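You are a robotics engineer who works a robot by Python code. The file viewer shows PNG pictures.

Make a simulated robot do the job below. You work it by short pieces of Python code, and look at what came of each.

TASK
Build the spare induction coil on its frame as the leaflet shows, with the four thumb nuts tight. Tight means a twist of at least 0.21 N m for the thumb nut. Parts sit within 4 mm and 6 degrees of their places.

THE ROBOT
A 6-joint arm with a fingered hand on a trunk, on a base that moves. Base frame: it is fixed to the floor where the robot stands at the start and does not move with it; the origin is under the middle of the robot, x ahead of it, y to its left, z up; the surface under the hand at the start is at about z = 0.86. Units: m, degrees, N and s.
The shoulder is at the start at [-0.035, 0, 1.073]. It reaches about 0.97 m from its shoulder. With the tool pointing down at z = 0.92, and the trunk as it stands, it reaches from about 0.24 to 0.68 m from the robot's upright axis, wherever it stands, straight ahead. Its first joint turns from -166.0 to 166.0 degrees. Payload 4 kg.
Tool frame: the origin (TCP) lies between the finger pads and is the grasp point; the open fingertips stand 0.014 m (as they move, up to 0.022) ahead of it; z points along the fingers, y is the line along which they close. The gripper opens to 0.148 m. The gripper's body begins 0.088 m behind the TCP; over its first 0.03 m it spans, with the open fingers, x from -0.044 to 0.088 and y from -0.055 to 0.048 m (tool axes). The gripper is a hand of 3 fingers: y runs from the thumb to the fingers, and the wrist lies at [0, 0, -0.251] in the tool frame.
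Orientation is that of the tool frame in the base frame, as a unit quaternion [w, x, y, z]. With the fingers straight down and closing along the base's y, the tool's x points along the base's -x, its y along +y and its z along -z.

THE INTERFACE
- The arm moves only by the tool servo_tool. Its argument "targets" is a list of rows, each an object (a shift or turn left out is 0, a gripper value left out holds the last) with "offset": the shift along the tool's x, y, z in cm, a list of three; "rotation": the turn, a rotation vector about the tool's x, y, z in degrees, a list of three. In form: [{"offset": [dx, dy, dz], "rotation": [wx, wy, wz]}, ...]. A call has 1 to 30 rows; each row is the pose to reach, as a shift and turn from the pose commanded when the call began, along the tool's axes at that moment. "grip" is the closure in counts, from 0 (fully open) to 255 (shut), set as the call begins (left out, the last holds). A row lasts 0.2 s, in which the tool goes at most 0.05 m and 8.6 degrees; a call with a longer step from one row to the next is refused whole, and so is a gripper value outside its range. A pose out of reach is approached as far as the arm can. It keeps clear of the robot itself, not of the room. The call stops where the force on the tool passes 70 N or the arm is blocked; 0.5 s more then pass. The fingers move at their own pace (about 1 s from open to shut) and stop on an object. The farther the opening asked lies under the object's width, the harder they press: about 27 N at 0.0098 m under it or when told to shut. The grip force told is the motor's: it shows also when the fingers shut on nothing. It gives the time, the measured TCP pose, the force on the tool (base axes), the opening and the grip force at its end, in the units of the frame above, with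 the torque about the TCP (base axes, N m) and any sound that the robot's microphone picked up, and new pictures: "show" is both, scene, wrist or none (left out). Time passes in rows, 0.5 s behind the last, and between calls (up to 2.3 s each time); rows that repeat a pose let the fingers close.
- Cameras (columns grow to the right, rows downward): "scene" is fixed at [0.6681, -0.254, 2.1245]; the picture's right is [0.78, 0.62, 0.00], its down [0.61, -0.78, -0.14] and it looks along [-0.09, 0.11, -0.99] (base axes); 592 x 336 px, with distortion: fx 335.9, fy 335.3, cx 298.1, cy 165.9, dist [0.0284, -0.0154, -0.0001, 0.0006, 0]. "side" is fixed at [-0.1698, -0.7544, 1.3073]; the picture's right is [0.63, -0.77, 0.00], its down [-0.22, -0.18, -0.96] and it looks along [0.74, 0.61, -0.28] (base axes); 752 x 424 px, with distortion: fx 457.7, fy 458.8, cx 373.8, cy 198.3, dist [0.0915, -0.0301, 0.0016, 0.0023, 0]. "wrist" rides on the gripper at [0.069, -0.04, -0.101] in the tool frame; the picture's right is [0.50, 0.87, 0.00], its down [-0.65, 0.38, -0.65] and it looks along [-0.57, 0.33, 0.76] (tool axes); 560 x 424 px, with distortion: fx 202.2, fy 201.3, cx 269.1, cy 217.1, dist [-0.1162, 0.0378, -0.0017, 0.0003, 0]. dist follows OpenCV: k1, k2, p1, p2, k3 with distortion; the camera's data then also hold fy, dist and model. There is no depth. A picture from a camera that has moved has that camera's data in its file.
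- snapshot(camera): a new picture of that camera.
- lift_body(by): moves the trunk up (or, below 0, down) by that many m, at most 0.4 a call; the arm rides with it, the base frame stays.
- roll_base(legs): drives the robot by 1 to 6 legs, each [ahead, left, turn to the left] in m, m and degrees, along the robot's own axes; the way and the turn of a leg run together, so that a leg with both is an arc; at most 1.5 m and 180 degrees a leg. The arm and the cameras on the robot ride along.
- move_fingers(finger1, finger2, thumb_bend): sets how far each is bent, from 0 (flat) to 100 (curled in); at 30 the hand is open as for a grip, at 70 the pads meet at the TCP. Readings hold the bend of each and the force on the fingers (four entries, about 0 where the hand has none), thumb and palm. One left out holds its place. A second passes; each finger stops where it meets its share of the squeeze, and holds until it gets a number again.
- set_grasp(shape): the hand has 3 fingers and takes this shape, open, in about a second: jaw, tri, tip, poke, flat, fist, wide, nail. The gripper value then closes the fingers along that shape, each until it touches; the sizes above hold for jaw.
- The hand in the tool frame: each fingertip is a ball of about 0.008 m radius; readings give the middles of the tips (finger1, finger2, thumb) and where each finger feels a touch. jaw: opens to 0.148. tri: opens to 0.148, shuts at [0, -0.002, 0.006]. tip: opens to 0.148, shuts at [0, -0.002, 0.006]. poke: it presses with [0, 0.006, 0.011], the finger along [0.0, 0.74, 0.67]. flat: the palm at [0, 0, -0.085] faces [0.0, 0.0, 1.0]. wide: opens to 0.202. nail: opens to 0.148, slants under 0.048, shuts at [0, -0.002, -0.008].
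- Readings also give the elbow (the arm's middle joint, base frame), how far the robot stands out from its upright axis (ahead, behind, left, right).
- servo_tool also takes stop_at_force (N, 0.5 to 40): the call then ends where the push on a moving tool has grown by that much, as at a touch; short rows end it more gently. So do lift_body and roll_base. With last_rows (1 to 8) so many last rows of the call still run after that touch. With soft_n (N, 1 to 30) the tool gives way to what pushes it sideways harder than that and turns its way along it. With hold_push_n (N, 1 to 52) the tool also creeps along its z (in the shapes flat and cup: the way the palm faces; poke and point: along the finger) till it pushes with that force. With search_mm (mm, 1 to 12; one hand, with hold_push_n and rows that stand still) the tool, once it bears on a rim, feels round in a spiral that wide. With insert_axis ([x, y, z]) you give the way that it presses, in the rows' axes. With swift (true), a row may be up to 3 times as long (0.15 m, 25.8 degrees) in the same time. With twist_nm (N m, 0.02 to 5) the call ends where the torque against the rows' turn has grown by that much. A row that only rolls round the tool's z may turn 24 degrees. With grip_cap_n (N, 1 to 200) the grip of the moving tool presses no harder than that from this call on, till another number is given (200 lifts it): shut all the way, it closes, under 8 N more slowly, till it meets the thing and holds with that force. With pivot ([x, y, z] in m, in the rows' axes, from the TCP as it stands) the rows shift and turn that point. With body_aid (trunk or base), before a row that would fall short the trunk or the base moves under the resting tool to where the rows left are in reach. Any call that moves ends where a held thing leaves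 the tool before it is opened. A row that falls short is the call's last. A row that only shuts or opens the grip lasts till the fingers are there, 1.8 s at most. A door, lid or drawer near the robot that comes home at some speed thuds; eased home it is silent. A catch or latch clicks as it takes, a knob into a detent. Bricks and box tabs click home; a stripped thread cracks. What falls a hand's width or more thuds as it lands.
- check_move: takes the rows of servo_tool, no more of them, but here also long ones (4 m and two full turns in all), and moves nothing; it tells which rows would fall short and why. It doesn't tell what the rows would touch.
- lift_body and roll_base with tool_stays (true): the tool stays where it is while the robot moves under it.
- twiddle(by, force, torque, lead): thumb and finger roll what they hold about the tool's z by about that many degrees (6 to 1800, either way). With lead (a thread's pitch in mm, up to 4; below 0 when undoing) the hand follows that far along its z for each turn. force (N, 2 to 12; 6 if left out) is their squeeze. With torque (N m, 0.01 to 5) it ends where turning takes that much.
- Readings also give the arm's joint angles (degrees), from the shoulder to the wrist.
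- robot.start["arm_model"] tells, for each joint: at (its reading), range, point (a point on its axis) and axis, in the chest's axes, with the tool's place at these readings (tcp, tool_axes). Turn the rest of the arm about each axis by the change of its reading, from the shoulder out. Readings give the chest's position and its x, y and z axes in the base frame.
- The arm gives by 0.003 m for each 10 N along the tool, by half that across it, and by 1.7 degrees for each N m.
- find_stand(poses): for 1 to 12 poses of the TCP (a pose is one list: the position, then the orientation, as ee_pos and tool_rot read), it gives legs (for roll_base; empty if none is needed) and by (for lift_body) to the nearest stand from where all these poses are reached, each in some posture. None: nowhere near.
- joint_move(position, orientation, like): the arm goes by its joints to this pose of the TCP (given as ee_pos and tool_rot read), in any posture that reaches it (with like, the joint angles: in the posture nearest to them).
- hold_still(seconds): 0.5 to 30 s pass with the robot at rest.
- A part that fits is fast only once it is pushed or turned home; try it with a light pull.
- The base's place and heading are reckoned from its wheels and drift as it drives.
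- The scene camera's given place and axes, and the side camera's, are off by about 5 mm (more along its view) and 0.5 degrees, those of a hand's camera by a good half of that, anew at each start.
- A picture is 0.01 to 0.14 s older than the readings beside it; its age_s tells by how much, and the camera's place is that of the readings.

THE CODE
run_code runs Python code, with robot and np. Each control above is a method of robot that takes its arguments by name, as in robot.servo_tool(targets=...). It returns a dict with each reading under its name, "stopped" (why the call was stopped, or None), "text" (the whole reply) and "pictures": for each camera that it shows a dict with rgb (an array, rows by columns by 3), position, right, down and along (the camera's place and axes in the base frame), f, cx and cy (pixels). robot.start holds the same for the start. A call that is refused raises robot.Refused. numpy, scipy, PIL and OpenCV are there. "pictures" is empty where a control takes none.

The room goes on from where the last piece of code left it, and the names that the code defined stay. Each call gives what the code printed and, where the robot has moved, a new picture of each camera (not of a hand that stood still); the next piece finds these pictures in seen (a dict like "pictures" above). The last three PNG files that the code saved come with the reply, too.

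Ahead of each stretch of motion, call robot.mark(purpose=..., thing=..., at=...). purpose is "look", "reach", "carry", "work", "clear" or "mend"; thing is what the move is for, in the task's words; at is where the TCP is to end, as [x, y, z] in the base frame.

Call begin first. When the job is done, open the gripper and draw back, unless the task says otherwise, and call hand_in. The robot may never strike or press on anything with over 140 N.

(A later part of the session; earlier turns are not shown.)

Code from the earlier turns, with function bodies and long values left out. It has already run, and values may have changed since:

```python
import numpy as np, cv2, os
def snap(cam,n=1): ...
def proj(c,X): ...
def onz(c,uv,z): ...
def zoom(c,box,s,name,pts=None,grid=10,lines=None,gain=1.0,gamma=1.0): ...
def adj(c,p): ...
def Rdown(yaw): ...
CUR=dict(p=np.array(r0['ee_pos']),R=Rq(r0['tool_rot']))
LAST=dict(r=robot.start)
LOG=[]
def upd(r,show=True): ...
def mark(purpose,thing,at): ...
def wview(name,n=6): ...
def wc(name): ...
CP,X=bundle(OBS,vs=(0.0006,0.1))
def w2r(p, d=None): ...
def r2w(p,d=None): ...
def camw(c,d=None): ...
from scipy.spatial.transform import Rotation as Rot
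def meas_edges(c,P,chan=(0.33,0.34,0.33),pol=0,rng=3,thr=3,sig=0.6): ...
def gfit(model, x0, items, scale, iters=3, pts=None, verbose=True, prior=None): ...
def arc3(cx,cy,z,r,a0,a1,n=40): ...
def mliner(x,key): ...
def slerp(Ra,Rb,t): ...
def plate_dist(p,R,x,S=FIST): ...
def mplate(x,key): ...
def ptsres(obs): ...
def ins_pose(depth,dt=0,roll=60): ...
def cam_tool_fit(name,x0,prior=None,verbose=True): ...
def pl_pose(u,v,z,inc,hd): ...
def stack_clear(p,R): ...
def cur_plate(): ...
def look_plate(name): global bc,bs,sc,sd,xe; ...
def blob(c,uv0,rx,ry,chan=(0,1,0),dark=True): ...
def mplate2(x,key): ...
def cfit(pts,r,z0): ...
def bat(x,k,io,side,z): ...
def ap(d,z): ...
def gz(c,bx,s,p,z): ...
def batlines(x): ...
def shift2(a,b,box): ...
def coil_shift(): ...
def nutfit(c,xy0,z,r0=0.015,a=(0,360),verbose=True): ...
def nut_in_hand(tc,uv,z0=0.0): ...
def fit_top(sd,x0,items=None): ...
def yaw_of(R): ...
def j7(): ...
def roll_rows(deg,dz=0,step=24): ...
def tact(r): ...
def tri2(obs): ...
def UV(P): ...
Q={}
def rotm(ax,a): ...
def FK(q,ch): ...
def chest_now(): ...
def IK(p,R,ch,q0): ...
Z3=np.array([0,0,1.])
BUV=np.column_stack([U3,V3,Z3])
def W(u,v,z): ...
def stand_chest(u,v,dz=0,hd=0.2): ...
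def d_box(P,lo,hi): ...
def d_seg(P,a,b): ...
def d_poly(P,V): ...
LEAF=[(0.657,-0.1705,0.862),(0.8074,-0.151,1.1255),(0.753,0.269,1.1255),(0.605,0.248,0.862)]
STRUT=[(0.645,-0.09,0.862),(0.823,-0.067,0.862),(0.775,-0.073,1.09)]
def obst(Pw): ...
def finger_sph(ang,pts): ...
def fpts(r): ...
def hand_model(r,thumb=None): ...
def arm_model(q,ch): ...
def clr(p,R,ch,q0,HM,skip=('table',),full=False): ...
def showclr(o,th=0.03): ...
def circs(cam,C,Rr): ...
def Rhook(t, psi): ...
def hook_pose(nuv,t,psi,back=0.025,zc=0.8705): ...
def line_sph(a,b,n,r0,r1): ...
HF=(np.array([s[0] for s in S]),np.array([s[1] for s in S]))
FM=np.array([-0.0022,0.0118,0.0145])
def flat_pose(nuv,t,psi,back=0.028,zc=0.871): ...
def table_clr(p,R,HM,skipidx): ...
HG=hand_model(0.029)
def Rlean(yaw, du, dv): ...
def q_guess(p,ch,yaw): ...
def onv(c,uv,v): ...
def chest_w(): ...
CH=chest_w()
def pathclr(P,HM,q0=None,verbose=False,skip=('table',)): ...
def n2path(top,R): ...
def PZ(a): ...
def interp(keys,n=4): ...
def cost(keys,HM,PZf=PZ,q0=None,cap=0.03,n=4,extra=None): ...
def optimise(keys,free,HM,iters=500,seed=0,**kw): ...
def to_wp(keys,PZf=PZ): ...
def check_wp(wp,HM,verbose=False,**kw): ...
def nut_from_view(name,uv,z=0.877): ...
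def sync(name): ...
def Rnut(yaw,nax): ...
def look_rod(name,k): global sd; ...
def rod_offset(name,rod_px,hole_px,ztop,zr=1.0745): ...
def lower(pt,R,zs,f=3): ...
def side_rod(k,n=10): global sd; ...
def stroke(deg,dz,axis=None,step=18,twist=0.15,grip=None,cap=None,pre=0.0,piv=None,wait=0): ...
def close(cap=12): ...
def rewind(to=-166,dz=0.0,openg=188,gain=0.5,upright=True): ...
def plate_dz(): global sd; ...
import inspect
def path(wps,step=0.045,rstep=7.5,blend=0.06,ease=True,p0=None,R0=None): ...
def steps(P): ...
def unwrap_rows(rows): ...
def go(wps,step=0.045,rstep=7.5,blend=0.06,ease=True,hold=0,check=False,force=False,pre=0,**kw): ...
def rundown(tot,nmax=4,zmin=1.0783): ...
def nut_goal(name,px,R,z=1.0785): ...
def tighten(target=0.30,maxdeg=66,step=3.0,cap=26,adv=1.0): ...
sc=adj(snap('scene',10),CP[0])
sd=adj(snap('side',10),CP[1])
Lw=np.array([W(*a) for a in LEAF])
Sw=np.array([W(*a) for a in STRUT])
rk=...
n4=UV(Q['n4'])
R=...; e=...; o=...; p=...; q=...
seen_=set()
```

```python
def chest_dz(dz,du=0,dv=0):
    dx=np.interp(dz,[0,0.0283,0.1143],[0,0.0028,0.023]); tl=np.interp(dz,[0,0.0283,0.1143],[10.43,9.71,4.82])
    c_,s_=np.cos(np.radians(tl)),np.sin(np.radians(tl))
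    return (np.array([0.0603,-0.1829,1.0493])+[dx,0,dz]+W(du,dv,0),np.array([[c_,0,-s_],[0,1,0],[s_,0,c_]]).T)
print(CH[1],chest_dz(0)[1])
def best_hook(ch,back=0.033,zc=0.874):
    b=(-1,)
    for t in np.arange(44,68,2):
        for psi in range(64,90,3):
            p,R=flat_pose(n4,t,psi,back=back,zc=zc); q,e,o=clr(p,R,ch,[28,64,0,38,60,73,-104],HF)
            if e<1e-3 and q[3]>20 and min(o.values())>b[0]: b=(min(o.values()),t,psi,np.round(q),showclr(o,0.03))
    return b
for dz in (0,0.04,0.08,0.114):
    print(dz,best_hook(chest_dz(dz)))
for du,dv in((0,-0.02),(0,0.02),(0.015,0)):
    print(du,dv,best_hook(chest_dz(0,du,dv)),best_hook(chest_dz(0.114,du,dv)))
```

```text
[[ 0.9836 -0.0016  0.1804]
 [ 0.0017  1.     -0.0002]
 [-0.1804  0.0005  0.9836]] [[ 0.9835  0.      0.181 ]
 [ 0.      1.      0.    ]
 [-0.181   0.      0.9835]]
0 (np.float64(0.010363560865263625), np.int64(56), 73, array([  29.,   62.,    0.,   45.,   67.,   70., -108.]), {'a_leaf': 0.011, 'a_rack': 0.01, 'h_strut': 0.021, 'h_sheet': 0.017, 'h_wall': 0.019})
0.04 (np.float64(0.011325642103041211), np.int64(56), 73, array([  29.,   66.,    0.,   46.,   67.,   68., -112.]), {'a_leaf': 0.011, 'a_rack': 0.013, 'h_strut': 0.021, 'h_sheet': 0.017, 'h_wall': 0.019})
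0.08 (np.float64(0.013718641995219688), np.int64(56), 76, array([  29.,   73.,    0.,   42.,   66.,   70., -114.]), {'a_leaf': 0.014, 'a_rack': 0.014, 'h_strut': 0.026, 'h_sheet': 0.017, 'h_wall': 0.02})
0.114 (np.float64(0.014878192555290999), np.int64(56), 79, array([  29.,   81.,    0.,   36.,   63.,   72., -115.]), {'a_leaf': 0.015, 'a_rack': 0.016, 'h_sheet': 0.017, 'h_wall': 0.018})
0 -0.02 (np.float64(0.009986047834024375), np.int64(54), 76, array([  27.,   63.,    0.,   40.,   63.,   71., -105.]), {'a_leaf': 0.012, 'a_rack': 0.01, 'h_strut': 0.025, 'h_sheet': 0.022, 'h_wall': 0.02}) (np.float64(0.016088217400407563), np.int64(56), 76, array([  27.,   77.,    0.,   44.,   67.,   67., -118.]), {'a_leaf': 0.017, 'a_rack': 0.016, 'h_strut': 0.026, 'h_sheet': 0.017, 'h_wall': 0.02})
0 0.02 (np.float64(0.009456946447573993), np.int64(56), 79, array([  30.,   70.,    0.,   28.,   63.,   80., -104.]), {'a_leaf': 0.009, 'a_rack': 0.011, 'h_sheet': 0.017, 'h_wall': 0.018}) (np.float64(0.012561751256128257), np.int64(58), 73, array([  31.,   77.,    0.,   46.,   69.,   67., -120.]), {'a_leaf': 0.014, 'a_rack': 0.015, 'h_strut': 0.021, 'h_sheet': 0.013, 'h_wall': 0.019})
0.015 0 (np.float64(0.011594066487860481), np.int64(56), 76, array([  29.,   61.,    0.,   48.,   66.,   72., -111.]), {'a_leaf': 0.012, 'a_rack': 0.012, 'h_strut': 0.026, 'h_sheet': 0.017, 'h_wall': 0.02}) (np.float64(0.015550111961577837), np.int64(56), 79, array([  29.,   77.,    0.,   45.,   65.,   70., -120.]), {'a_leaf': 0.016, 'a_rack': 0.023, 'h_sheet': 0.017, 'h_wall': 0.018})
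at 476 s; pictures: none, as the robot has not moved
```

```python
CH=chest_w()
def nutclr(p,R,nuv,HM=HF):
    Hc=(HM[0]@R.T+p)@BUV; dr=np.maximum(np.linalg.norm(Hc[:,:2]-np.array(nuv[:2]),axis=1)-0.015,0); dzz=np.maximum(Hc[:,2]-0.8765,0)
    return (np.hypot(dr,dzz)-HM[1]).min()
for t in (56,40,20,10):
    print(t,[ (b,round(1000*nutclr(*flat_pose(n4,t,75,back=b,zc=0.873),n4),1)) for b in (0.014,0.018,0.022,0.026,0.03,0.034)])
def PF(a):  # u,v,z of the fingertip midpoint, lean t, heading psi, roll
    R=Rhook(a[3],a[4])[0]@Rot.from_euler('z',a[5],degrees=True).as_matrix(); return W(a[0],a[1],a[2])-R@FM,R
def PFZ(a):
    R=Rlean(a[5],a[3],a[4]); return W(a[0],a[1],a[2])-R@FM,R
def hk(u,v,z,t,psi,roll=0): return [u,v,z,-t*np.cos(np.radians(psi)),-t*np.sin(np.radians(psi)),psi-21.5+roll]
print(np.round(PFZ(hk(0.9,0,0.87,56,74))[1]-Rhook(56,74)[0],4))
h=np.array([np.cos(np.radians(74)),np.sin(np.radians(74))]); e_=n4[:2]+0.029*h
kd=np.array([[0.70,-0.205,1.125,-4,3,54],[0.80,-0.235,1.07,-13,-2,54],[0.865,-0.20,0.98,-13,-22,54],[0.885,-0.12,0.915,-14,-42,53],hk(*(n4[:2]-0.01*h),0.895,55,74),hk(*e_,0.890,56,74),hk(*e_,0.873,56,74)])
ex=lambda p,R: max(0,0.005-nutclr(p,R,n4))*20
q0=[28,17,0,68,2,83,-80]
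kd2,b=optimise(kd,{1:[0,1,2,3,4],2:[0,1,2,3,4],3:[0,1,2,3,4],4:[0,3,4],5:[3,4]},HF,iters=900,PZf=PFZ,q0=q0,extra=ex); print(b); print(np.round(kd2,4))
P=[PFZ(a) for a in interp(kd2,3)]
w,qs=pathclr(P,HF,q0=q0,verbose=True); print([round(1000*nutclr(p,R,n4)) for p,R in P])
```

```text
56 [(0.014, np.float64(-4.9)), (0.018, np.float64(-3.5)), (0.022, np.float64(-1.5)), (0.026, np.float64(1.1)), (0.03, np.float64(2.3)), (0.034, np.float64(1.8))]
40 [(0.014, np.float64(-2.9)), (0.018, np.float64(-1.6)), (0.022, np.float64(0.5)), (0.026, np.float64(3.0)), (0.03, np.float64(6.0)), (0.034, np.float64(9.2))]
20 [(0.014, np.float64(-2.8)), (0.018, np.float64(-0.1)), (0.022, np.float64(3.0)), (0.026, np.float64(5.9)), (0.03, np.float64(8.9)), (0.034, np.float64(12.2))]
10 [(0.014, np.float64(-2.8)), (0.018, np.float64(-0.1)), (0.022, np.float64(3.0)), (0.026, np.float64(6.3)), (0.03, np.float64(9.7)), (0.034, np.float64(13.3))]
[[ 0.  0.  0.]
 [ 0.  0.  0.]
 [ 0.  0. -0.]]
7.999201066983038
[[  0.7     -0.205    1.125   -4.       3.      54.    ]
 [  0.7502  -0.2396   1.1129 -10.6268  -8.9607  54.    ]
 [  0.8672  -0.2111   0.9689  -6.7863 -20.3327  54.    ]
 [  0.8875  -0.1128   0.9325 -16.3606 -43.8545  53.    ]
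 [  0.8955  -0.0468   0.895  -18.7829 -41.5768  52.5   ]
 [  0.9056  -0.0093   0.89   -15.1586 -51.7821  52.5   ]
 [  0.9056  -0.0093   0.873  -15.4357 -53.8307  52.5   ]]
[ 0.6939 -0.2151  1.1397] [ 33.  14.   0.  70.   3.  82. -86.] {}
[ 0.7101 -0.2277  1.1346] [ 36.  16.   0.  68.   9.  81. -90.] {}
[ 0.7264 -0.2401  1.1295] [ 39.  19.   0.  66.  14.  80. -94.] {}
[ 0.7427 -0.2525  1.1243] [ 42.  22.   0.  63.  19.  80. -97.] {}
[ 0.7821 -0.2438  1.0756] [ 40.  31.   0.  56.  22.  80. -96.] {}
[ 0.8214 -0.235   1.0269] [ 39.  42.   0.  45.  25.  83. -95.] {'h_probe0': 0.029}
[ 0.8607 -0.2262  0.9781] [ 38.  60.   0.  18.  28.  93. -90.] {'h_rack': 0.024}
[ 0.867  -0.1945  0.9634] [ 38.  54.   0.  34.  37.  83. -95.] {'h_rack': 0.023}
[ 0.8733 -0.1624  0.9486] [  37.   53.    0.   43.   46.   77. -101.] {}
[ 0.8799 -0.13    0.9337] [  36.   53.    0.   48.   56.   74. -107.] {'a_probe0': 0.027}
[ 0.8824 -0.1079  0.9213] [  34.   52.    0.   52.   56.   70. -108.] {'a_probe0': 0.025}
[ 0.8849 -0.0858  0.9089] [  32.   52.    0.   55.   57.   66. -109.] {'a_rack': 0.026, 'a_probe0': 0.029}
[ 0.8874 -0.0637  0.8966] [  30.   51.    0.   57.   58.   62. -110.] {'a_leaf': 0.025, 'a_rack': 0.028, 'h_leaf': 0.027}
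[ 0.891  -0.0514  0.8941] [  30.   54.    0.   53.   60.   65. -109.] {'a_leaf': 0.022, 'a_rack': 0.023, 'h_strut': 0.03, 'h_wall': 0.028}
[ 0.8947 -0.0391  0.8915] [  29.   57.    0.   49.   62.   68. -108.] {'a_leaf': 0.017, 'a_rack': 0.02, 'h_strut': 0.029, 'h_wall': 0.024}
[ 0.8983 -0.0266  0.889 ] [  29.   60.    0.   44.   64.   71. -106.] {'a_leaf': 0.012, 'a_rack': 0.017, 'h_strut': 0.025, 'h_wall': 0.021}
[ 0.8983 -0.0266  0.8831] [  29.   61.    0.   44.   64.   71. -107.] {'a_leaf': 0.013, 'a_rack': 0.013, 'h_strut': 0.025, 'h_wall': 0.021}
[ 0.8983 -0.0266  0.8772] [  29.   62.    0.   44.   65.   71. -107.] {'a_leaf': 0.014, 'a_rack': 0.009, 'h_strut': 0.026, 'h_sheet': 0.023, 'h_wall': 0.021}
[ 0.8983 -0.0266  0.8713] [  29.   63.    0.   44.   66.   71. -108.] {'a_leaf': 0.015, 'a_rack': 0.006, 'a_probe0': 0.03, 'h_strut': 0.026, 'h_sheet': 0.016, 'h_wall': 0.021}
[336, 331, 327, 325, 271, 221, 176, 141, 107, 73, 49, 27, 9, 8, 9, 13, 9, 6, 2]
at 476 s; pictures: none, as the robot has not moved
```

```python
h=np.array([np.cos(np.radians(75)),np.sin(np.radians(75))]); e_=n4[:2]+0.028*h
kd=np.array([[0.70,-0.205,1.125,-4,3,54],[0.785,-0.232,1.07,-13,-5,54],[0.862,-0.205,0.972,-13,-23,54],[0.886,-0.115,0.918,-17,-40,53],hk(*(n4[:2]-0.012*h),0.895,50,73),hk(*e_,0.889,55,75),hk(*e_,0.873,54.5,75)])
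P=[PFZ(a) for a in interp(kd,3)]
w,qs=pathclr(P,HF,q0=q0,verbose=True); print([round(1000*nutclr(p,R,n4)) for p,R in P])
ke=np.array([kd[-1],hk(0.898,-0.045,0.873,50,76),hk(0.893,-0.10,0.873,42,74),hk(0.886,-0.155,0.873,31,70),hk(0.866,-0.217,0.873,19,62)])
P=[PFZ(a) for a in interp(ke,3)]
w,qs=pathclr(P,HF,q0=qs[-1],verbose=True)
```

```text
[ 0.6939 -0.2151  1.1397] [ 33.  14.   0.  70.   3.  82. -86.] {}
[ 0.7215 -0.2248  1.1205] [ 35.  17.   0.  69.   7.  78. -89.] {}
[ 0.7492 -0.2344  1.1013] [ 36.  21.   0.  67.  11.  74. -91.] {}
[ 0.7769 -0.244   1.082 ] [ 38.  25.   0.  65.  15.  71. -94.] {}
[ 0.8027 -0.2363  1.048 ] [ 38.  31.   0.  60.  22.  72. -97.] {}
[ 0.8285 -0.2284  1.0139] [ 39.  38.   0.  55.  28.  73. -99.] {'h_rack': 0.016, 'h_probe0': 0.014}
[ 0.8544 -0.2204  0.9797] [  39.   46.    0.   46.   33.   76. -100.] {'h_rack': 0.005}
[ 0.8622 -0.1911  0.9599] [  38.   47.    0.   49.   40.   73. -102.] {'h_rack': 0.014}
[ 0.8701 -0.1616  0.9401] [  37.   49.    0.   51.   47.   71. -105.] {}
[ 0.8781 -0.1319  0.9203] [  36.   52.    0.   52.   53.   70. -108.] {'a_probe0': 0.026}
[ 0.8811 -0.11    0.912 ] [  34.   53.    0.   51.   55.   70. -108.] {'a_rack': 0.026, 'a_probe0': 0.02}
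[ 0.884  -0.088   0.9036] [  33.   55.    0.   49.   57.   71. -107.] {'a_rack': 0.016, 'a_probe0': 0.017}
[ 0.8869 -0.066   0.8953] [  32.   57.    0.   48.   60.   71. -106.] {'a_rack': 0.01, 'a_probe0': 0.019}
[ 0.8906 -0.0532  0.8927] [  31.   59.    0.   46.   61.   72. -106.] {'a_rack': 0.008, 'a_probe0': 0.022, 'h_wall': 0.028}
[ 0.8942 -0.0404  0.8902] [  30.   60.    0.   44.   63.   72. -106.] {'a_leaf': 0.024, 'a_rack': 0.009, 'a_probe0': 0.026, 'h_wall': 0.025}
[ 0.8979 -0.0276  0.8877] [  29.   62.    0.   42.   64.   73. -106.] {'a_leaf': 0.016, 'a_rack': 0.011, 'h_strut': 0.029, 'h_wall': 0.021}
[ 0.8979 -0.0276  0.8824] [  29.   62.    0.   42.   64.   73. -106.] {'a_leaf': 0.015, 'a_rack': 0.01, 'h_strut': 0.029, 'h_sheet': 0.03, 'h_wall': 0.021}
[ 0.8979 -0.0276  0.8771] [  29.   63.    0.   42.   64.   72. -106.] {'a_leaf': 0.014, 'a_rack': 0.009, 'h_strut': 0.029, 'h_sheet': 0.025, 'h_wall': 0.021}
[ 0.8979 -0.0276  0.8718] [  29.   63.    0.   41.   64.   72. -107.] {'a_leaf': 0.014, 'a_rack': 0.008, 'h_strut': 0.028, 'h_sheet': 0.02, 'h_wall': 0.021}
[336, 315, 295, 278, 241, 206, 173, 137, 102, 66, 44, 25, 11, 8, 7, 12, 8, 5, 2]
[ 0.8979 -0.0276  0.8718] [  29.   63.    0.   41.   64.   72. -107.] {'a_leaf': 0.014, 'a_rack': 0.008, 'h_strut': 0.028, 'h_sheet': 0.02, 'h_wall': 0.021}
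[ 0.8957 -0.0393  0.8723] [  30.   63.    0.   41.   62.   73. -106.] {'a_leaf': 0.021, 'a_rack': 0.003, 'a_probe0': 0.025, 'h_sheet': 0.023, 'h_wall': 0.024}
[ 0.8935 -0.051   0.8728] [  30.   63.    0.   40.   60.   74. -105.] {'a_leaf': 0.029, 'a_rack': -0.001, 'a_probe0': 0.019, 'h_sheet': 0.027, 'h_wall': 0.026}
[ 0.8913 -0.0626  0.8733] [  31.   63.    0.   40.   58.   74. -105.] {'a_rack': -0.004, 'a_probe0': 0.014, 'h_wall': 0.027}
[ 0.8895 -0.0808  0.8742] [  32.   62.    0.   40.   56.   74. -104.] {'a_rack': -0.004, 'a_probe0': 0.007, 'h_wall': 0.029}
[ 0.8876 -0.099   0.875 ] [  33.   61.    0.   40.   53.   75. -102.] {'a_rack': 0.0, 'a_probe0': 0.003}
[ 0.8858 -0.1171  0.8759] [  34.   61.    0.   39.   50.   75. -101.] {'a_rack': 0.005, 'a_probe0': 0.001, 'h_sheet': 0.03}
[ 0.8832 -0.1351  0.8771] [ 34.  60.   0.  40.  46.  74. -99.] {'a_rack': 0.013, 'a_probe0': 0.006, 'h_sheet': 0.026}
[ 0.8805 -0.153   0.8782] [ 35.  59.   0.  40.  42.  74. -97.] {'a_rack': 0.021, 'a_probe0': 0.012, 'h_sheet': 0.022}
[ 0.8779 -0.1708  0.8794] [ 35.  58.   0.  40.  39.  73. -95.] {'a_rack': 0.029, 'a_probe0': 0.017, 'h_sheet': 0.019}
[ 0.8708 -0.1906  0.8806] [ 36.  56.   0.  42.  35.  72. -92.] {'a_probe0': 0.024, 'h_sheet': 0.023}
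[ 0.8637 -0.2104  0.8818] [ 36.  55.   0.  44.  31.  71. -88.] {}
[ 0.8566 -0.23    0.8829] [ 37.  53.   0.  46.  26.  70. -85.] {}
at 476 s; pictures: none, as the robot has not moved
```

```python
def minclr(u,v,z,t,psi,q0=(30,58,0,44,55,72,-104)):
    p,R=PFZ(hk(u,v,z,t,psi)); q,e,o=clr(p,R,CH,q0,HF)
    return (min(o.values())-e*5-max(0,26-q[3])*0.002),q,o
def bestlean(u,v,z,ts,psis):
    b=(-9,)
    for t in ts:
        for psi in psis:
            m,q,o=minclr(u,v,z,t,psi)
            if m>b[0]: b=(m,t,psi,np.round(q),showclr(o,0.035))
    return b
for (u,v) in [tuple(e_),(0.901,-0.025),(0.899,-0.04),(0.897,-0.06),(0.894,-0.09),(0.891,-0.12),(0.886,-0.155),(0.877,-0.19),(0.866,-0.217)]:
    tmid=np.interp(v,[-0.217,-0.12,-0.06,-0.01],[16,26,42,54])
    print(np.round([u,v],3),bestlean(u,v,0.873,np.arange(tmid-9,tmid+9.1,1.5),range(58,86,4)))
```

```text
[ 0.905 -0.01 ] (np.float64(0.010969920763144738), np.float64(53.96302155266254), 74, array([  29.,   62.,    0.,   44.,   64.,   71., -107.]), {'a_leaf': 0.012, 'a_rack': 0.011, 'a_probe0': 0.033, 'h_strut': 0.026, 'h_sheet': 0.021, 'h_wall': 0.021})
[ 0.901 -0.025] (np.float64(0.014891680493729331), np.float64(48.9), 74, array([  29.,   60.,    0.,   44.,   58.,   70., -104.]), {'a_leaf': 0.015, 'a_rack': 0.016, 'a_probe0': 0.033, 'h_strut': 0.031, 'h_sheet': 0.033, 'h_wall': 0.025})
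[ 0.899 -0.04 ] (np.float64(0.01792357677323197), np.float64(45.3), 70, array([  29.,   56.,    0.,   50.,   56.,   65., -102.]), {'a_leaf': 0.018, 'a_rack': 0.021, 'h_strut': 0.032, 'h_wall': 0.028})
[ 0.897 -0.06 ] (np.float64(0.024196473499318708), np.float64(40.5), 70, array([ 30.,  56.,   0.,  48.,  50.,  66., -98.]), {'a_leaf': 0.024, 'a_rack': 0.026, 'h_wall': 0.03})
[ 0.894 -0.09 ] (np.float64(0.03240714154993325), np.float64(34.0), 70, array([ 31.,  56.,   0.,  44.,  42.,  69., -93.]), {'a_leaf': 0.033, 'a_rack': 0.034, 'h_sheet': 0.033, 'h_wall': 0.032})
[ 0.891 -0.12 ] (np.float64(0.028032453451348867), np.float64(29.0), 62, array([ 31.,  52.,   0.,  51.,  37.,  63., -86.]), {'h_leaf': 0.028, 'h_sheet': 0.028})
[ 0.886 -0.155] (np.float64(0.020215490706360258), np.float64(31.391752577319586), 58, array([ 35.,  50.,   0.,  56.,  41.,  61., -90.]), {'a_rack': 0.029, 'a_probe0': 0.023, 'h_sheet': 0.02})
[ 0.877 -0.19 ] (np.float64(0.033866173482623205), np.float64(18.783505154639176), 70, array([ 34.,  59.,   0.,  35.,  25.,  77., -88.]), {'a_probe0': 0.034, 'h_sheet': 0.034})
[ 0.866 -0.217] (np.float64(0.043910044213772564), np.float64(10.0), 70, array([ 34.,  58.,   0.,  33.,  16.,  79., -84.]), {})
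at 476 s; pictures: none, as the robot has not moved
```

```python
kd=np.array([[0.70,-0.205,1.125,-4,3,54],[0.795,-0.235,1.065,-13,-2,54],hk(0.852,-0.215,0.975,15,46),hk(0.888,-0.135,0.918,27,62),hk(0.897,-0.062,0.897,40,70)])
kd[2,5]=52; kd[3,5]=48
P=[PFZ(a) for a in interp(kd,3)]
w,qs=pathclr(P,HF,q0=q0,verbose=True); print([round(1000*nutclr(p,R,n4)) for p,R in P]); print(showclr(w,0.04))
kf=np.array([kd[-1],hk(0.901,-0.028,0.893,47.5,73),hk(*e_,0.889,53.5,74),hk(*e_,0.873,53.5,74)])
P=[PFZ(a) for a in interp(kf,3)]
w,qs=pathclr(P,HF,q0=qs[-1],verbose=True); print([round(1000*nutclr(p,R,n4)) for p,R in P])
ke=np.array([kf[-1],hk(0.901,-0.027,0.873,48.5,74),hk(0.897,-0.06,0.873,40.5,73),hk(0.894,-0.105,0.873,31,73),hk(0.888,-0.158,0.873,23,70),hk(0.866,-0.219,0.873,12,64)])
P=[PFZ(a) for a in interp(ke,3)]
w,qs=pathclr(P,HF,q0=qs[-1],verbose=True)
```

```text
[ 0.6939 -0.2151  1.1397] [ 33.  14.   0.  70.   3.  82. -86.] {}
[ 0.7248 -0.2255  1.119 ] [ 34.  18.   0.  68.   6.  78. -88.] {}
[ 0.7558 -0.236   1.0983] [ 35.  22.   0.  66.   9.  74. -90.] {}
[ 0.7868 -0.2463  1.0776] [ 36.  26.   0.  63.  12.  71. -92.] {}
[ 0.806  -0.2403  1.0471] [ 36.  31.   0.  59.  15.  71. -92.] {}
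[ 0.8251 -0.2342  1.0166] [ 36.  37.   0.  55.  17.  72. -92.] {'h_rack': 0.029, 'h_probe0': 0.021}
[ 0.8442 -0.2281  0.986 ] [ 36.  43.   0.  48.  20.  74. -91.] {'h_rack': 0.01, 'h_probe0': 0.027}
[ 0.8559 -0.2021  0.9659] [ 35.  45.   0.  48.  24.  72. -91.] {'h_rack': 0.007}
[ 0.8676 -0.1761  0.9457] [ 34.  47.   0.  47.  29.  71. -90.] {'h_rack': 0.025}
[ 0.8793 -0.1499  0.9255] [ 32.  50.   0.  46.  34.  69. -90.] {}
[ 0.8824 -0.1262  0.9172] [ 32.  52.   0.  46.  38.  69. -92.] {'h_leaf': 0.026}
[ 0.8855 -0.1024  0.9089] [ 31.  53.   0.  47.  43.  69. -94.] {'h_leaf': 0.024}
[ 0.8887 -0.0785  0.9005] [ 30.  54.   0.  47.  48.  68. -96.] {'a_leaf': 0.028, 'h_wall': 0.03}
[336, 313, 292, 272, 241, 212, 185, 150, 115, 81, 57, 34, 15]
{'a_leaf': 0.028, 'h_leaf': 0.024, 'h_rack': 0.007, 'h_wall': 0.03, 'h_probe0': 0.021}
[ 0.8887 -0.0785  0.9005] [ 30.  54.   0.  47.  48.  68. -96.] {'a_leaf': 0.028, 'h_wall': 0.03}
[ 0.8902 -0.0674  0.8984] [ 30.  55.   0.  46.  51.  69. -98.] {'a_leaf': 0.025, 'h_wall': 0.028}
[ 0.8918 -0.0563  0.8962] [  30.   57.    0.   46.   54.   69. -100.] {'a_leaf': 0.02, 'h_wall': 0.027}
[ 0.8934 -0.0452  0.8941] [  29.   58.    0.   45.   56.   70. -101.] {'a_leaf': 0.017, 'a_rack': 0.028, 'h_wall': 0.025}
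[ 0.8948 -0.0393  0.8921] [  29.   59.    0.   45.   59.   70. -103.] {'a_leaf': 0.016, 'a_rack': 0.024, 'h_wall': 0.024}
[ 0.8962 -0.0334  0.8901] [  29.   59.    0.   44.   61.   71. -104.] {'a_leaf': 0.014, 'a_rack': 0.02, 'h_strut': 0.03, 'h_wall': 0.023}
[ 0.8976 -0.0275  0.8881] [  29.   60.    0.   44.   63.   71. -105.] {'a_leaf': 0.012, 'a_rack': 0.017, 'h_strut': 0.026, 'h_wall': 0.021}
[ 0.8976 -0.0275  0.8828] [  29.   61.    0.   44.   63.   71. -106.] {'a_leaf': 0.012, 'a_rack': 0.016, 'h_strut': 0.026, 'h_wall': 0.021}
[ 0.8976 -0.0275  0.8775] [  29.   61.    0.   44.   63.   71. -106.] {'a_leaf': 0.011, 'a_rack': 0.014, 'h_strut': 0.026, 'h_sheet': 0.028, 'h_wall': 0.021}
[ 0.8976 -0.0275  0.8721] [  29.   62.    0.   44.   63.   70. -106.] {'a_leaf': 0.011, 'a_rack': 0.012, 'h_strut': 0.026, 'h_sheet': 0.022, 'h_wall': 0.021}
[15, 12, 10, 8, 8, 9, 12, 8, 5, 2]
[ 0.8976 -0.0275  0.8721] [  29.   62.    0.   44.   63.   70. -106.] {'a_leaf': 0.011, 'a_rack': 0.012, 'h_strut': 0.026, 'h_sheet': 0.022, 'h_wall': 0.021}
[ 0.8963 -0.0331  0.8727] [  29.   61.    0.   44.   61.   70. -105.] {'a_leaf': 0.012, 'a_rack': 0.013, 'h_strut': 0.029, 'h_sheet': 0.026, 'h_wall': 0.023}
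[ 0.895  -0.0387  0.8732] [  29.   61.    0.   44.   60.   70. -105.] {'a_leaf': 0.014, 'a_rack': 0.014, 'h_sheet': 0.03, 'h_wall': 0.024}
[ 0.8937 -0.0443  0.8738] [  29.   60.    0.   44.   58.   70. -104.] {'a_leaf': 0.016, 'a_rack': 0.015, 'h_wall': 0.025}
[ 0.8923 -0.0553  0.8746] [  30.   60.    0.   43.   55.   70. -102.] {'a_leaf': 0.02, 'a_rack': 0.017, 'h_wall': 0.027}
[ 0.8909 -0.0661  0.8755] [  30.   59.    0.   43.   52.   70. -100.] {'a_leaf': 0.024, 'a_rack': 0.02, 'h_wall': 0.028}
[ 0.8895 -0.0769  0.8764] [ 30.  59.   0.  43.  49.  70. -98.] {'a_leaf': 0.026, 'a_rack': 0.024, 'h_wall': 0.029}
[ 0.8886 -0.0917  0.8774] [ 30.  59.   0.  41.  45.  71. -96.] {'a_rack': 0.027, 'h_wall': 0.029}
[ 0.8877 -0.1065  0.8784] [ 31.  59.   0.  38.  41.  73. -94.] {'h_wall': 0.028}
[ 0.8868 -0.1212  0.8794] [ 31.  60.   0.  36.  38.  74. -92.] {'h_wall': 0.027}
[ 0.8846 -0.1384  0.8802] [ 32.  60.   0.  35.  35.  75. -91.] {'h_sheet': 0.027, 'h_wall': 0.029}
[ 0.8824 -0.1556  0.881 ] [ 32.  59.   0.  35.  32.  75. -89.] {'h_sheet': 0.023}
[ 0.8803 -0.1728  0.8817] [ 33.  59.   0.  34.  29.  76. -87.] {'h_sheet': 0.021}
[ 0.8727 -0.1923  0.8828] [ 33.  58.   0.  36.  26.  76. -85.] {'h_sheet': 0.026}
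[ 0.8652 -0.2117  0.8838] [ 34.  57.   0.  38.  22.  75. -83.] {}
[ 0.8576 -0.2311  0.8847] [ 34.  55.   0.  39.  18.  74. -81.] {}
at 476 s; pictures: none, as the robot has not moved
```

```python
k_=kd.copy(); k_[1]=[0.805,-0.225,1.062,-14,-1,54]; k_[2]=[0.872,-0.195,0.975,-13,-9,54]
k_2,b=optimise(k_,{1:[0,1,2,3,4],2:[0,1,2,3,4],3:[0,1,2,3,4]},HF,iters=700,PZf=PFZ,q0=q0); print(b); print(np.round(k_2,4))
P=[PFZ(a) for a in interp(k_2,4)]
w,qs=pathclr(P,HF,q0=q0,verbose=True); print(showclr(w,0.04))
```

```text
0.2769004317188826
[[  0.7     -0.205    1.125   -4.       3.      54.    ]
 [  0.8276  -0.2251   1.0552 -16.7747   0.3208  54.    ]
 [  0.8768  -0.1844   0.9734 -10.3923 -12.6226  54.    ]
 [  0.8976  -0.1256   0.9056 -12.2075 -25.3996  48.    ]
 [  0.897   -0.062    0.897  -13.6808 -37.5877  48.5   ]]
[ 0.6939 -0.2151  1.1397] [ 33.  14.   0.  70.   3.  82. -86.] {}
[ 0.725  -0.2203  1.1217] [ 33.  17.   0.  69.   5.  78. -87.] {}
[ 0.7562 -0.2255  1.1037] [ 33.  21.   0.  67.   6.  73. -88.] {}
[ 0.7874 -0.2307  1.0857] [ 34.  24.   0.  64.   8.  69. -88.] {}
[ 0.8186 -0.2359  1.0677] [ 34.  28.   0.  61.   9.  66. -89.] {}
[ 0.8313 -0.2265  1.0468] [ 34.  33.   0.  57.  12.  68. -90.] {}
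[ 0.844 -0.217  1.026] [ 34.  37.   0.  52.  15.  71. -90.] {'h_leaf': 0.028}
[ 0.8567 -0.2075  1.005 ] [ 33.  42.   0.  45.  18.  74. -90.] {'h_leaf': 0.03, 'h_rack': 0.029}
[ 0.8694 -0.198   0.9841] [ 33.  49.   0.  37.  20.  78. -89.] {'h_rack': 0.029}
[ 0.8743 -0.1838  0.9663] [ 33.  50.   0.  38.  24.  76. -89.] {'h_rack': 0.03}
[ 0.8792 -0.1695  0.9484] [ 33.  51.   0.  40.  27.  74. -89.] {}
[ 0.8842 -0.1552  0.9306] [ 32.  52.   0.  40.  31.  73. -89.] {}
[ 0.8891 -0.1408  0.9127] [ 32.  54.   0.  41.  35.  71. -89.] {'h_wall': 0.029}
[ 0.889  -0.1253  0.9097] [ 31.  54.   0.  42.  38.  70. -91.] {'h_wall': 0.029}
[ 0.8889 -0.1097  0.9067] [ 31.  54.   0.  44.  41.  70. -92.] {'h_leaf': 0.029, 'h_wall': 0.029}
[ 0.8888 -0.0941  0.9036] [ 31.  54.   0.  46.  45.  69. -94.] {'h_leaf': 0.029, 'h_wall': 0.03}
[ 0.8887 -0.0785  0.9005] [ 30.  54.   0.  47.  48.  68. -96.] {'a_leaf': 0.028, 'h_wall': 0.03}
{'a_leaf': 0.028, 'h_leaf': 0.028, 'h_rack': 0.029, 'h_wall': 0.029}
at 476 s; pictures: none, as the robot has not moved
```

```python
kd=k_2.copy()
wp0=to_wp(kd[:1],PFZ)
wp=[(CUR['p']+[0,0,0.04],Rdown(-92)),(w2r(W(0.52,-0.085,1.135)),Rdown(-20)),wp0[0]]
kw=dict(step=[0.018,0.045,0.045],rstep=8.4,blend=[0.02,0.06])
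check_wp(wp,HG,**kw)
mark('reach','fourth thumb nut',w2r(PFZ(kf[-1])[0]))
r=go(wp,pre=1,grip=182,**kw)
r=upd(robot.set_grasp(shape='flat')); print(r['fingertips'])
```

```text
rows 21 worst {'h_asm': -0.007} j4 min 70.0 j6 82.0
t 481.5 p [0.5644, -0.4524, 1.142] yaw 53.27 z-axis [ 0.0425 -0.0751 -0.9963] F [0.4, 0.6, 0.2] T [0.02, 0.04, -0.02] w 0.041 gf 0.1 stop None
   q [33.4, 14.0, 0.0, 70.5, 3.5, 82.3, -86.2] bend [59.0, 58.0, 59.0] ff [0.0, 0.0, 0.0, 0.0, 0.1, 0.0]
   >> joints allow a turn about the tool's z of: [250.0, -80.0]
t 482.4 p [0.5644, -0.4525, 1.1421] yaw 53.15 z-axis [ 0.0456 -0.0783 -0.9959] F [-0.3, -0.2, -0.2] T [-0.03, 0.0, 0.03] w 0.1421 gf 0.1 stop None
   q [33.3, 14.0, 0.0, 70.5, 3.4, 82.3, -86.1] bend [60.0, 60.0, 80.0] ff [0.0, 0.0, 0.0, 0.0, 0.0, 0.0]
[[0.0141, 0.0126, 0.0142], [-0.0172, 0.009, 0.015], [-0.0005, 0.0321, -0.0101]]
at 482 s; pictures: scene, wrist, side
```

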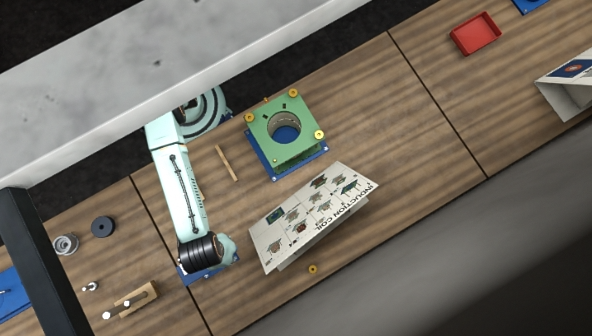

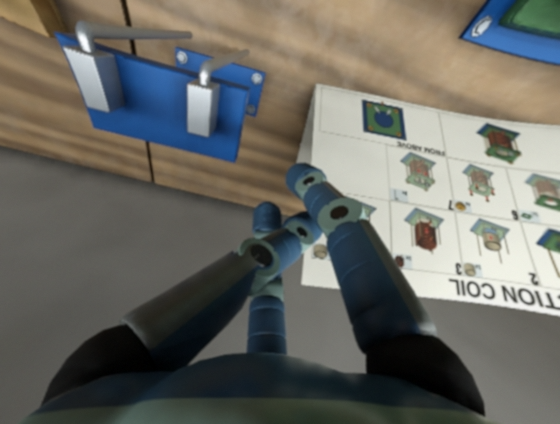

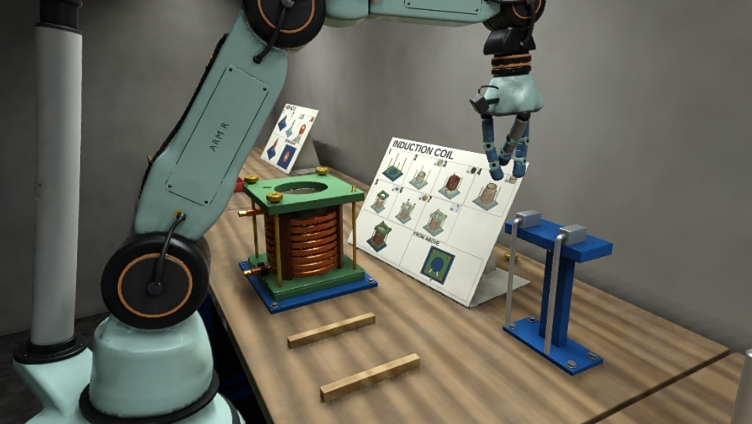

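```python
wview('pr0',12); sync('pr0')
c=camw(wc('pr0')); zoom(c,(30,0,290,180),4.5,'a.png',grid=10,gamma=0.8)
wp=to_wp(kd[1:],PFZ); kw=dict(step=[0.04,0.035,0.03,0.022],rstep=6,blend=0.03)
check_wp(wp,HF,**kw)
r=go(wp,**kw)
wview('n4a',8); sync('n4a')
c=camw(wc('n4a')); u_=proj(c,Q['n4'][None])[0]; print(u_)
zoom(c,(170,90,370,290),5,'c.png',grid=10,gamma=0.7,pts=[u_])
```

```text
rows 14 worst {'a_leaf': 0.028, 'h_leaf': 0.028, 'h_rack': 0.028, 'h_wall': 0.029} j4 min 38.0 j6 80.0
t 485.7 p [0.8009, -0.3964, 0.9004] yaw 48.11 z-axis [ 0.4284  0.478  -0.7668] F [0.0, -0.3, 0.0] T [-0.02, 0.0, 0.02] w 0.1421 gf 0.0 stop None
   q [30.3, 54.5, 0.0, 46.8, 48.4, 68.1, -95.9] bend [61.0, 61.0, 81.0] ff [0.1, 0.0, 0.0, 0.0, 0.1, 0.0]
   >> joints allow a turn about the tool's z of: [260.0, -70.0]
[290.9687 171.3926]
at 486 s; pictures: scene, wrist, side, a.png, c.png
```

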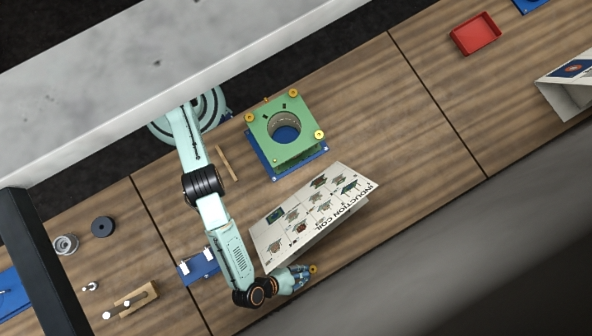

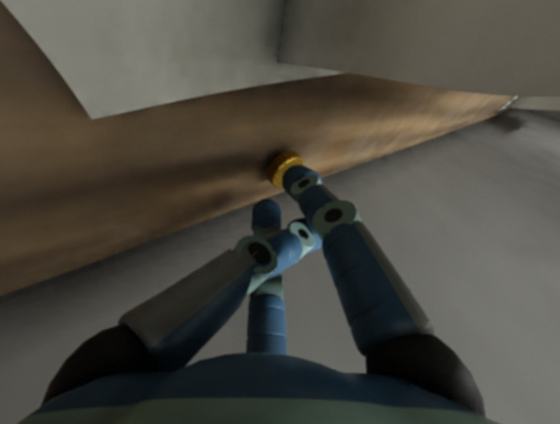

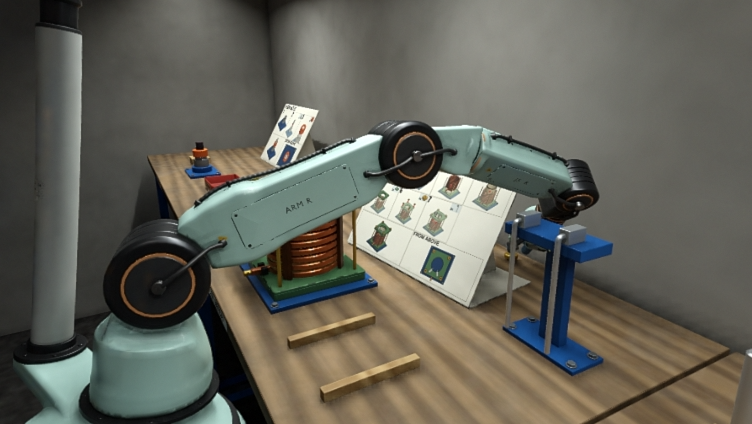

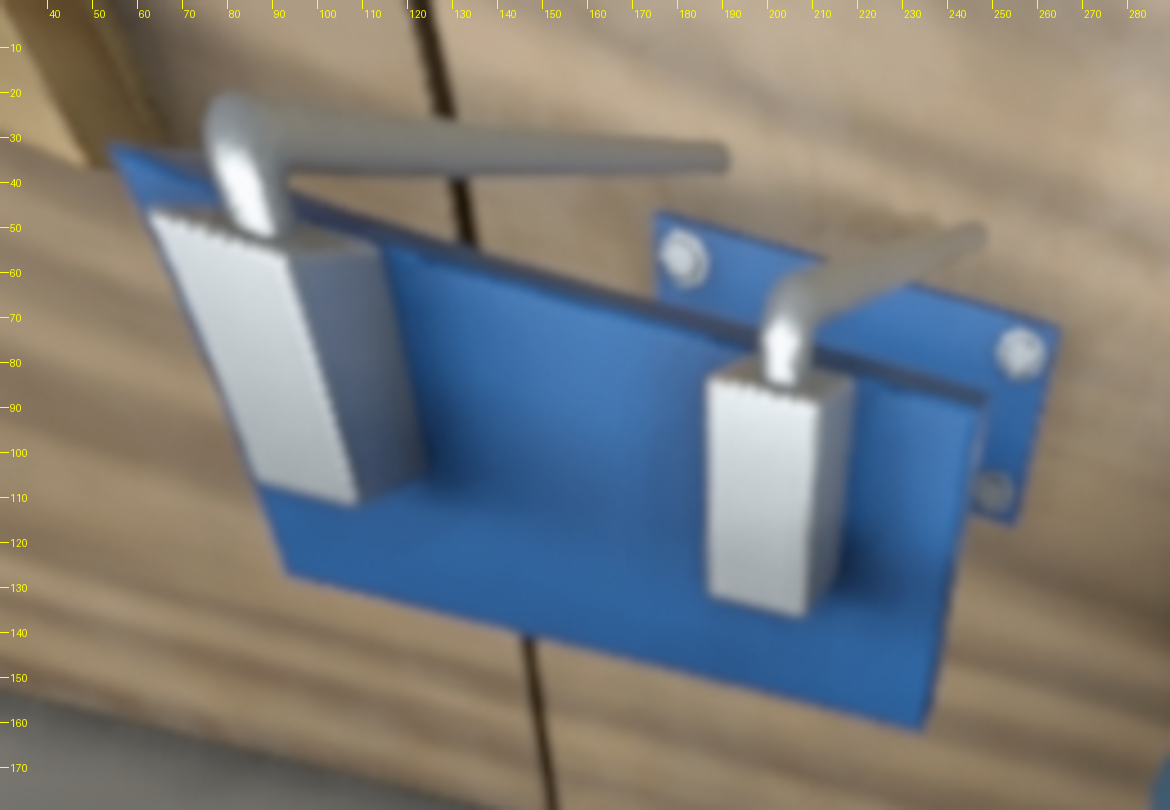

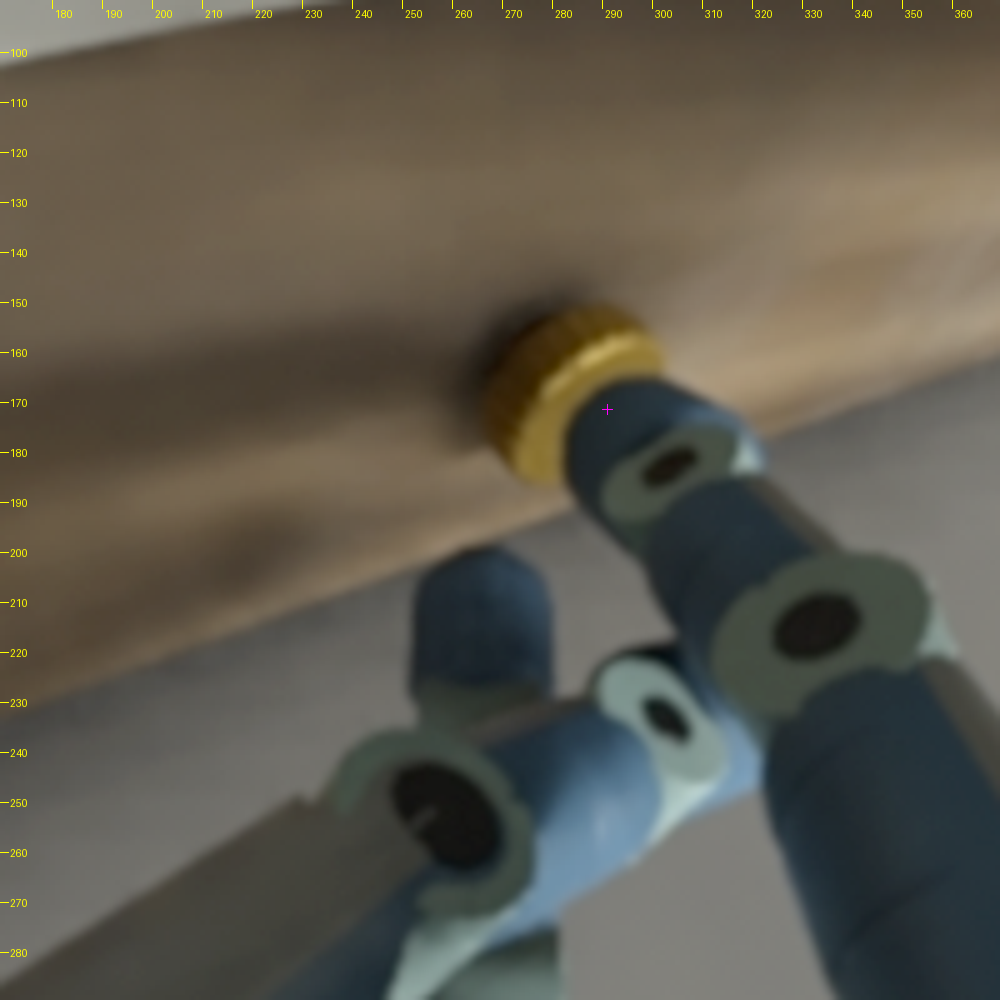

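```python
th=np.radians(np.arange(0,361,10)); circ=lambda c_,r_,z_: np.c_[c_[0]+r_*np.cos(th),c_[1]+r_*np.sin(th),np.full(len(th),z_)]
zoom(c,(250,135,330,205),12,'c.png',grid=10,gamma=0.7,lines=[proj(c,circ(Q['n4'],0.015,0.8765)),proj(c,circ(Q['n4'],0.015,0.867))])
sc=adj(snap('scene',10),CP[0]); sd=adj(snap('side',10),CP[1])
q=np.array(LAST['r']['joint angles']); P_,R_,pts,axs=FK(q,CH); print(UV(P_),UV(r2w(CUR['p'].copy())))
ax_=pts[5]-pts[4]; ax_/=np.linalg.norm(ax_); e1=np.cross(ax_,Z3); e1/=np.linalg.norm(e1); e2=np.cross(e1,ax_)
L1=[proj(sc,np.array([pts[4]+s*0.04*e1,pts[5]+s*0.04*e1])) for s in(-1,1)]
L2=[proj(sd,np.array([pts[4]+s*0.04*e2,pts[5]+s*0.04*e2])) for s in(-1,1)]
zoom(sc,(170,190,340,320),6.5,'a.png',grid=20,gamma=0.8,lines=L1+[proj(sc,np.r_[Lw,Lw[:1]]),proj(sc,rk)],pts=proj(sc,np.array([Q['n4'],r2w(CUR['p']+CUR['R']@FM)])))
zoom(sd,(440,110,640,300),5,'b.png',grid=20,gamma=0.8,lines=L2+[proj(sd,np.r_[Lw,Lw[:1]]),proj(sd,rk)],pts=proj(sd,Q['n4'][None]))
```

```text
[ 0.8897 -0.0817  0.8998] [ 0.8892 -0.0806  0.9004]
at 486 s; pictures: c.png, a.png, b.png
```

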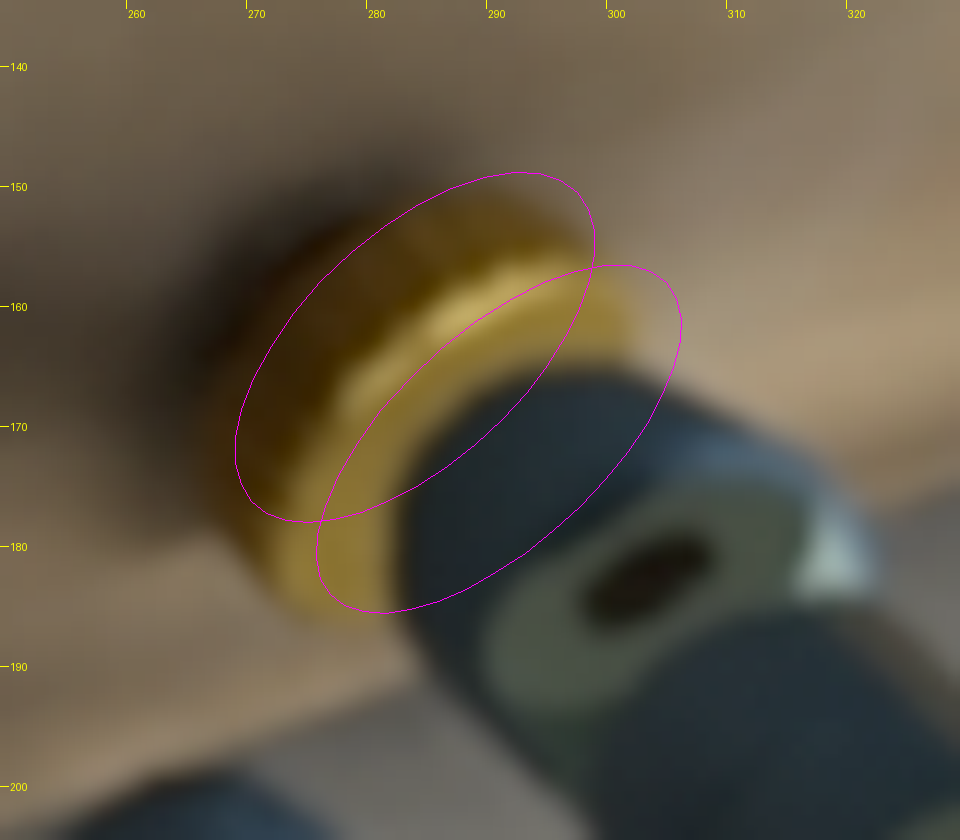

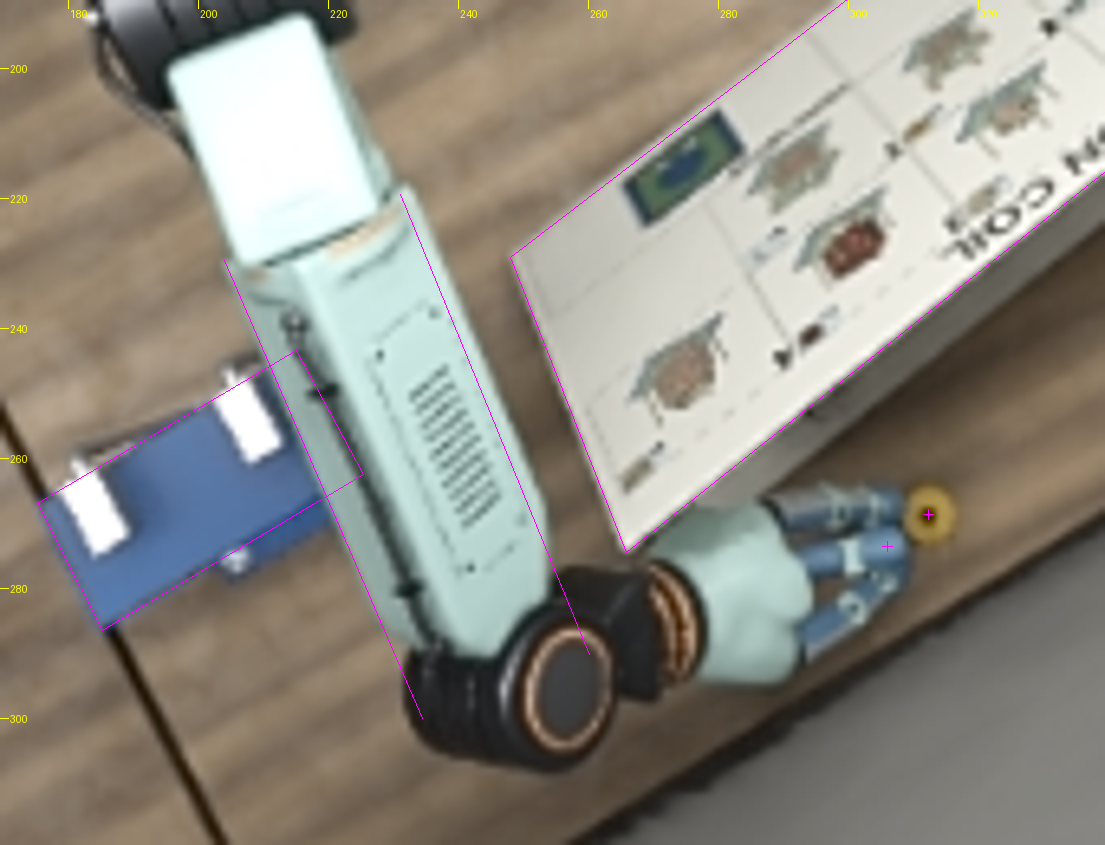

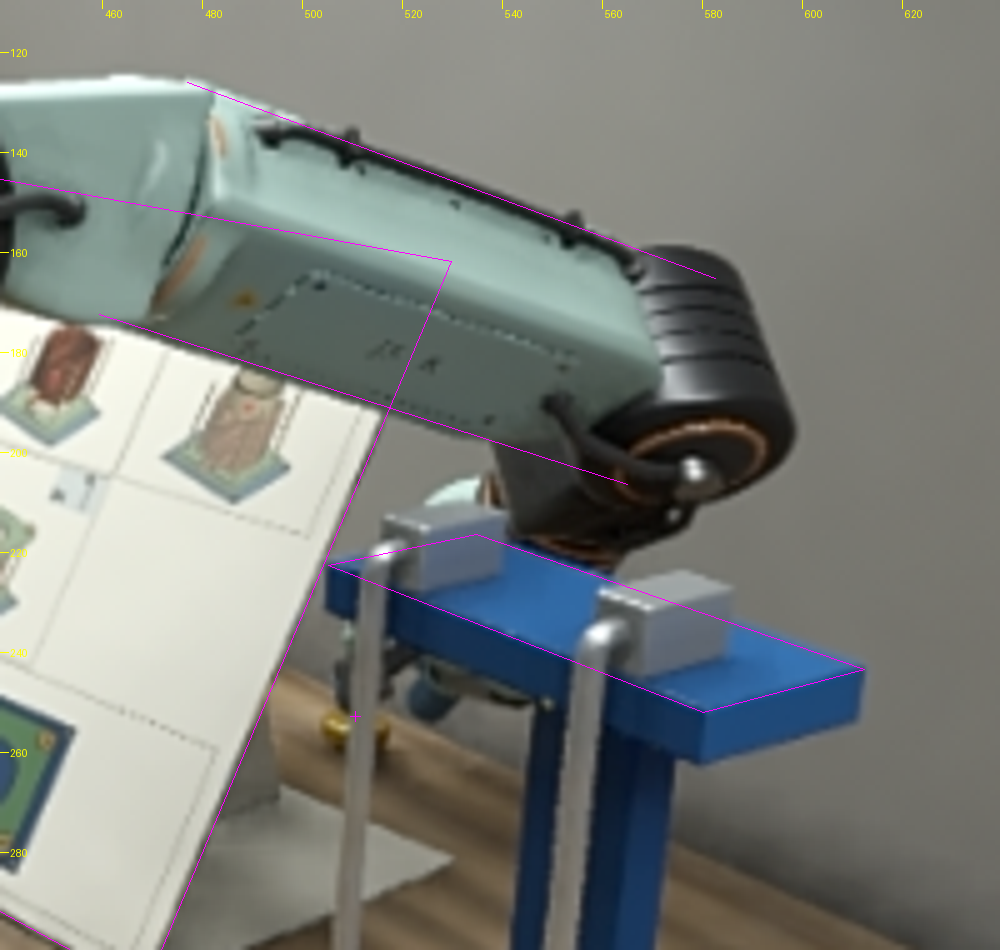

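```python
pn=np.array(onz(c,np.array([287.4,171.6]),0.876)).reshape(-1); print(UV(pn),n4)
n4b=0.5*(UV(pn)+n4); e_=n4b[:2]+0.028*h
kf=np.array([kd[-1],hk(0.9005,-0.029,0.893,47.5,73),hk(*e_,0.888,53.5,74),hk(*e_,0.873,53.5,74)])
wp=to_wp(kf[1:],PFZ); kw=dict(step=0.012,rstep=3,blend=0.005)
check_wp(wp,HF,**kw)
r=go(wp,stop_at_force=4,**kw)
wview('n4b',8); sync('n4b')
c=camw(wc('n4b')); u_=proj(c,Q['n4'][None])[0]; print(u_)
zoom(c,(150,110,350,310),5,'c.png',grid=10,gamma=0.6,pts=[u_])
sc=adj(snap('scene',10),CP[0]); zoom(sc,(170,190,340,320),6.5,'a.png',grid=20,gamma=0.8,lines=[proj(sc,np.r_[Lw,Lw[:1]]),proj(sc,rk)],pts=proj(sc,np.array([Q['n4'],r2w(CUR['p']+CUR['R']@FM)])))
```

```text
[ 0.8965 -0.0414  0.876 ] [ 0.8976 -0.0372  0.876 ]
rows 8 worst {'a_leaf': 0.013, 'a_rack': 0.011, 'a_probe0': 0.032, 'h_leaf': 0.035, 'h_strut': 0.028, 'h_sheet': 0.022, 'h_wall': 0.022} j4 min 44.0 j6 71.0
t 488.8 p [0.8233, -0.3498, 0.8715] yaw 52.62 z-axis [ 0.4854  0.6391 -0.5966] F [0.2, 0.8, 0.2] T [0.01, -0.02, 0.01] w 0.1421 gf 0.0 stop None
   q [29.0, 61.6, 0.0, 43.9, 63.2, 70.6, -106.7] bend [61.0, 60.0, 81.0] ff [0.1, 0.7, 0.1, 0.0, 0.0, 0.0]
   >> touch: [-, [-0.0168, 0.0044, -0.0011], -]
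   >> joints allow a turn about the tool's z of: [280.0, -60.0]
[262.9822 214.8542]
at 489 s; pictures: scene, wrist, side, c.png, a.png
```

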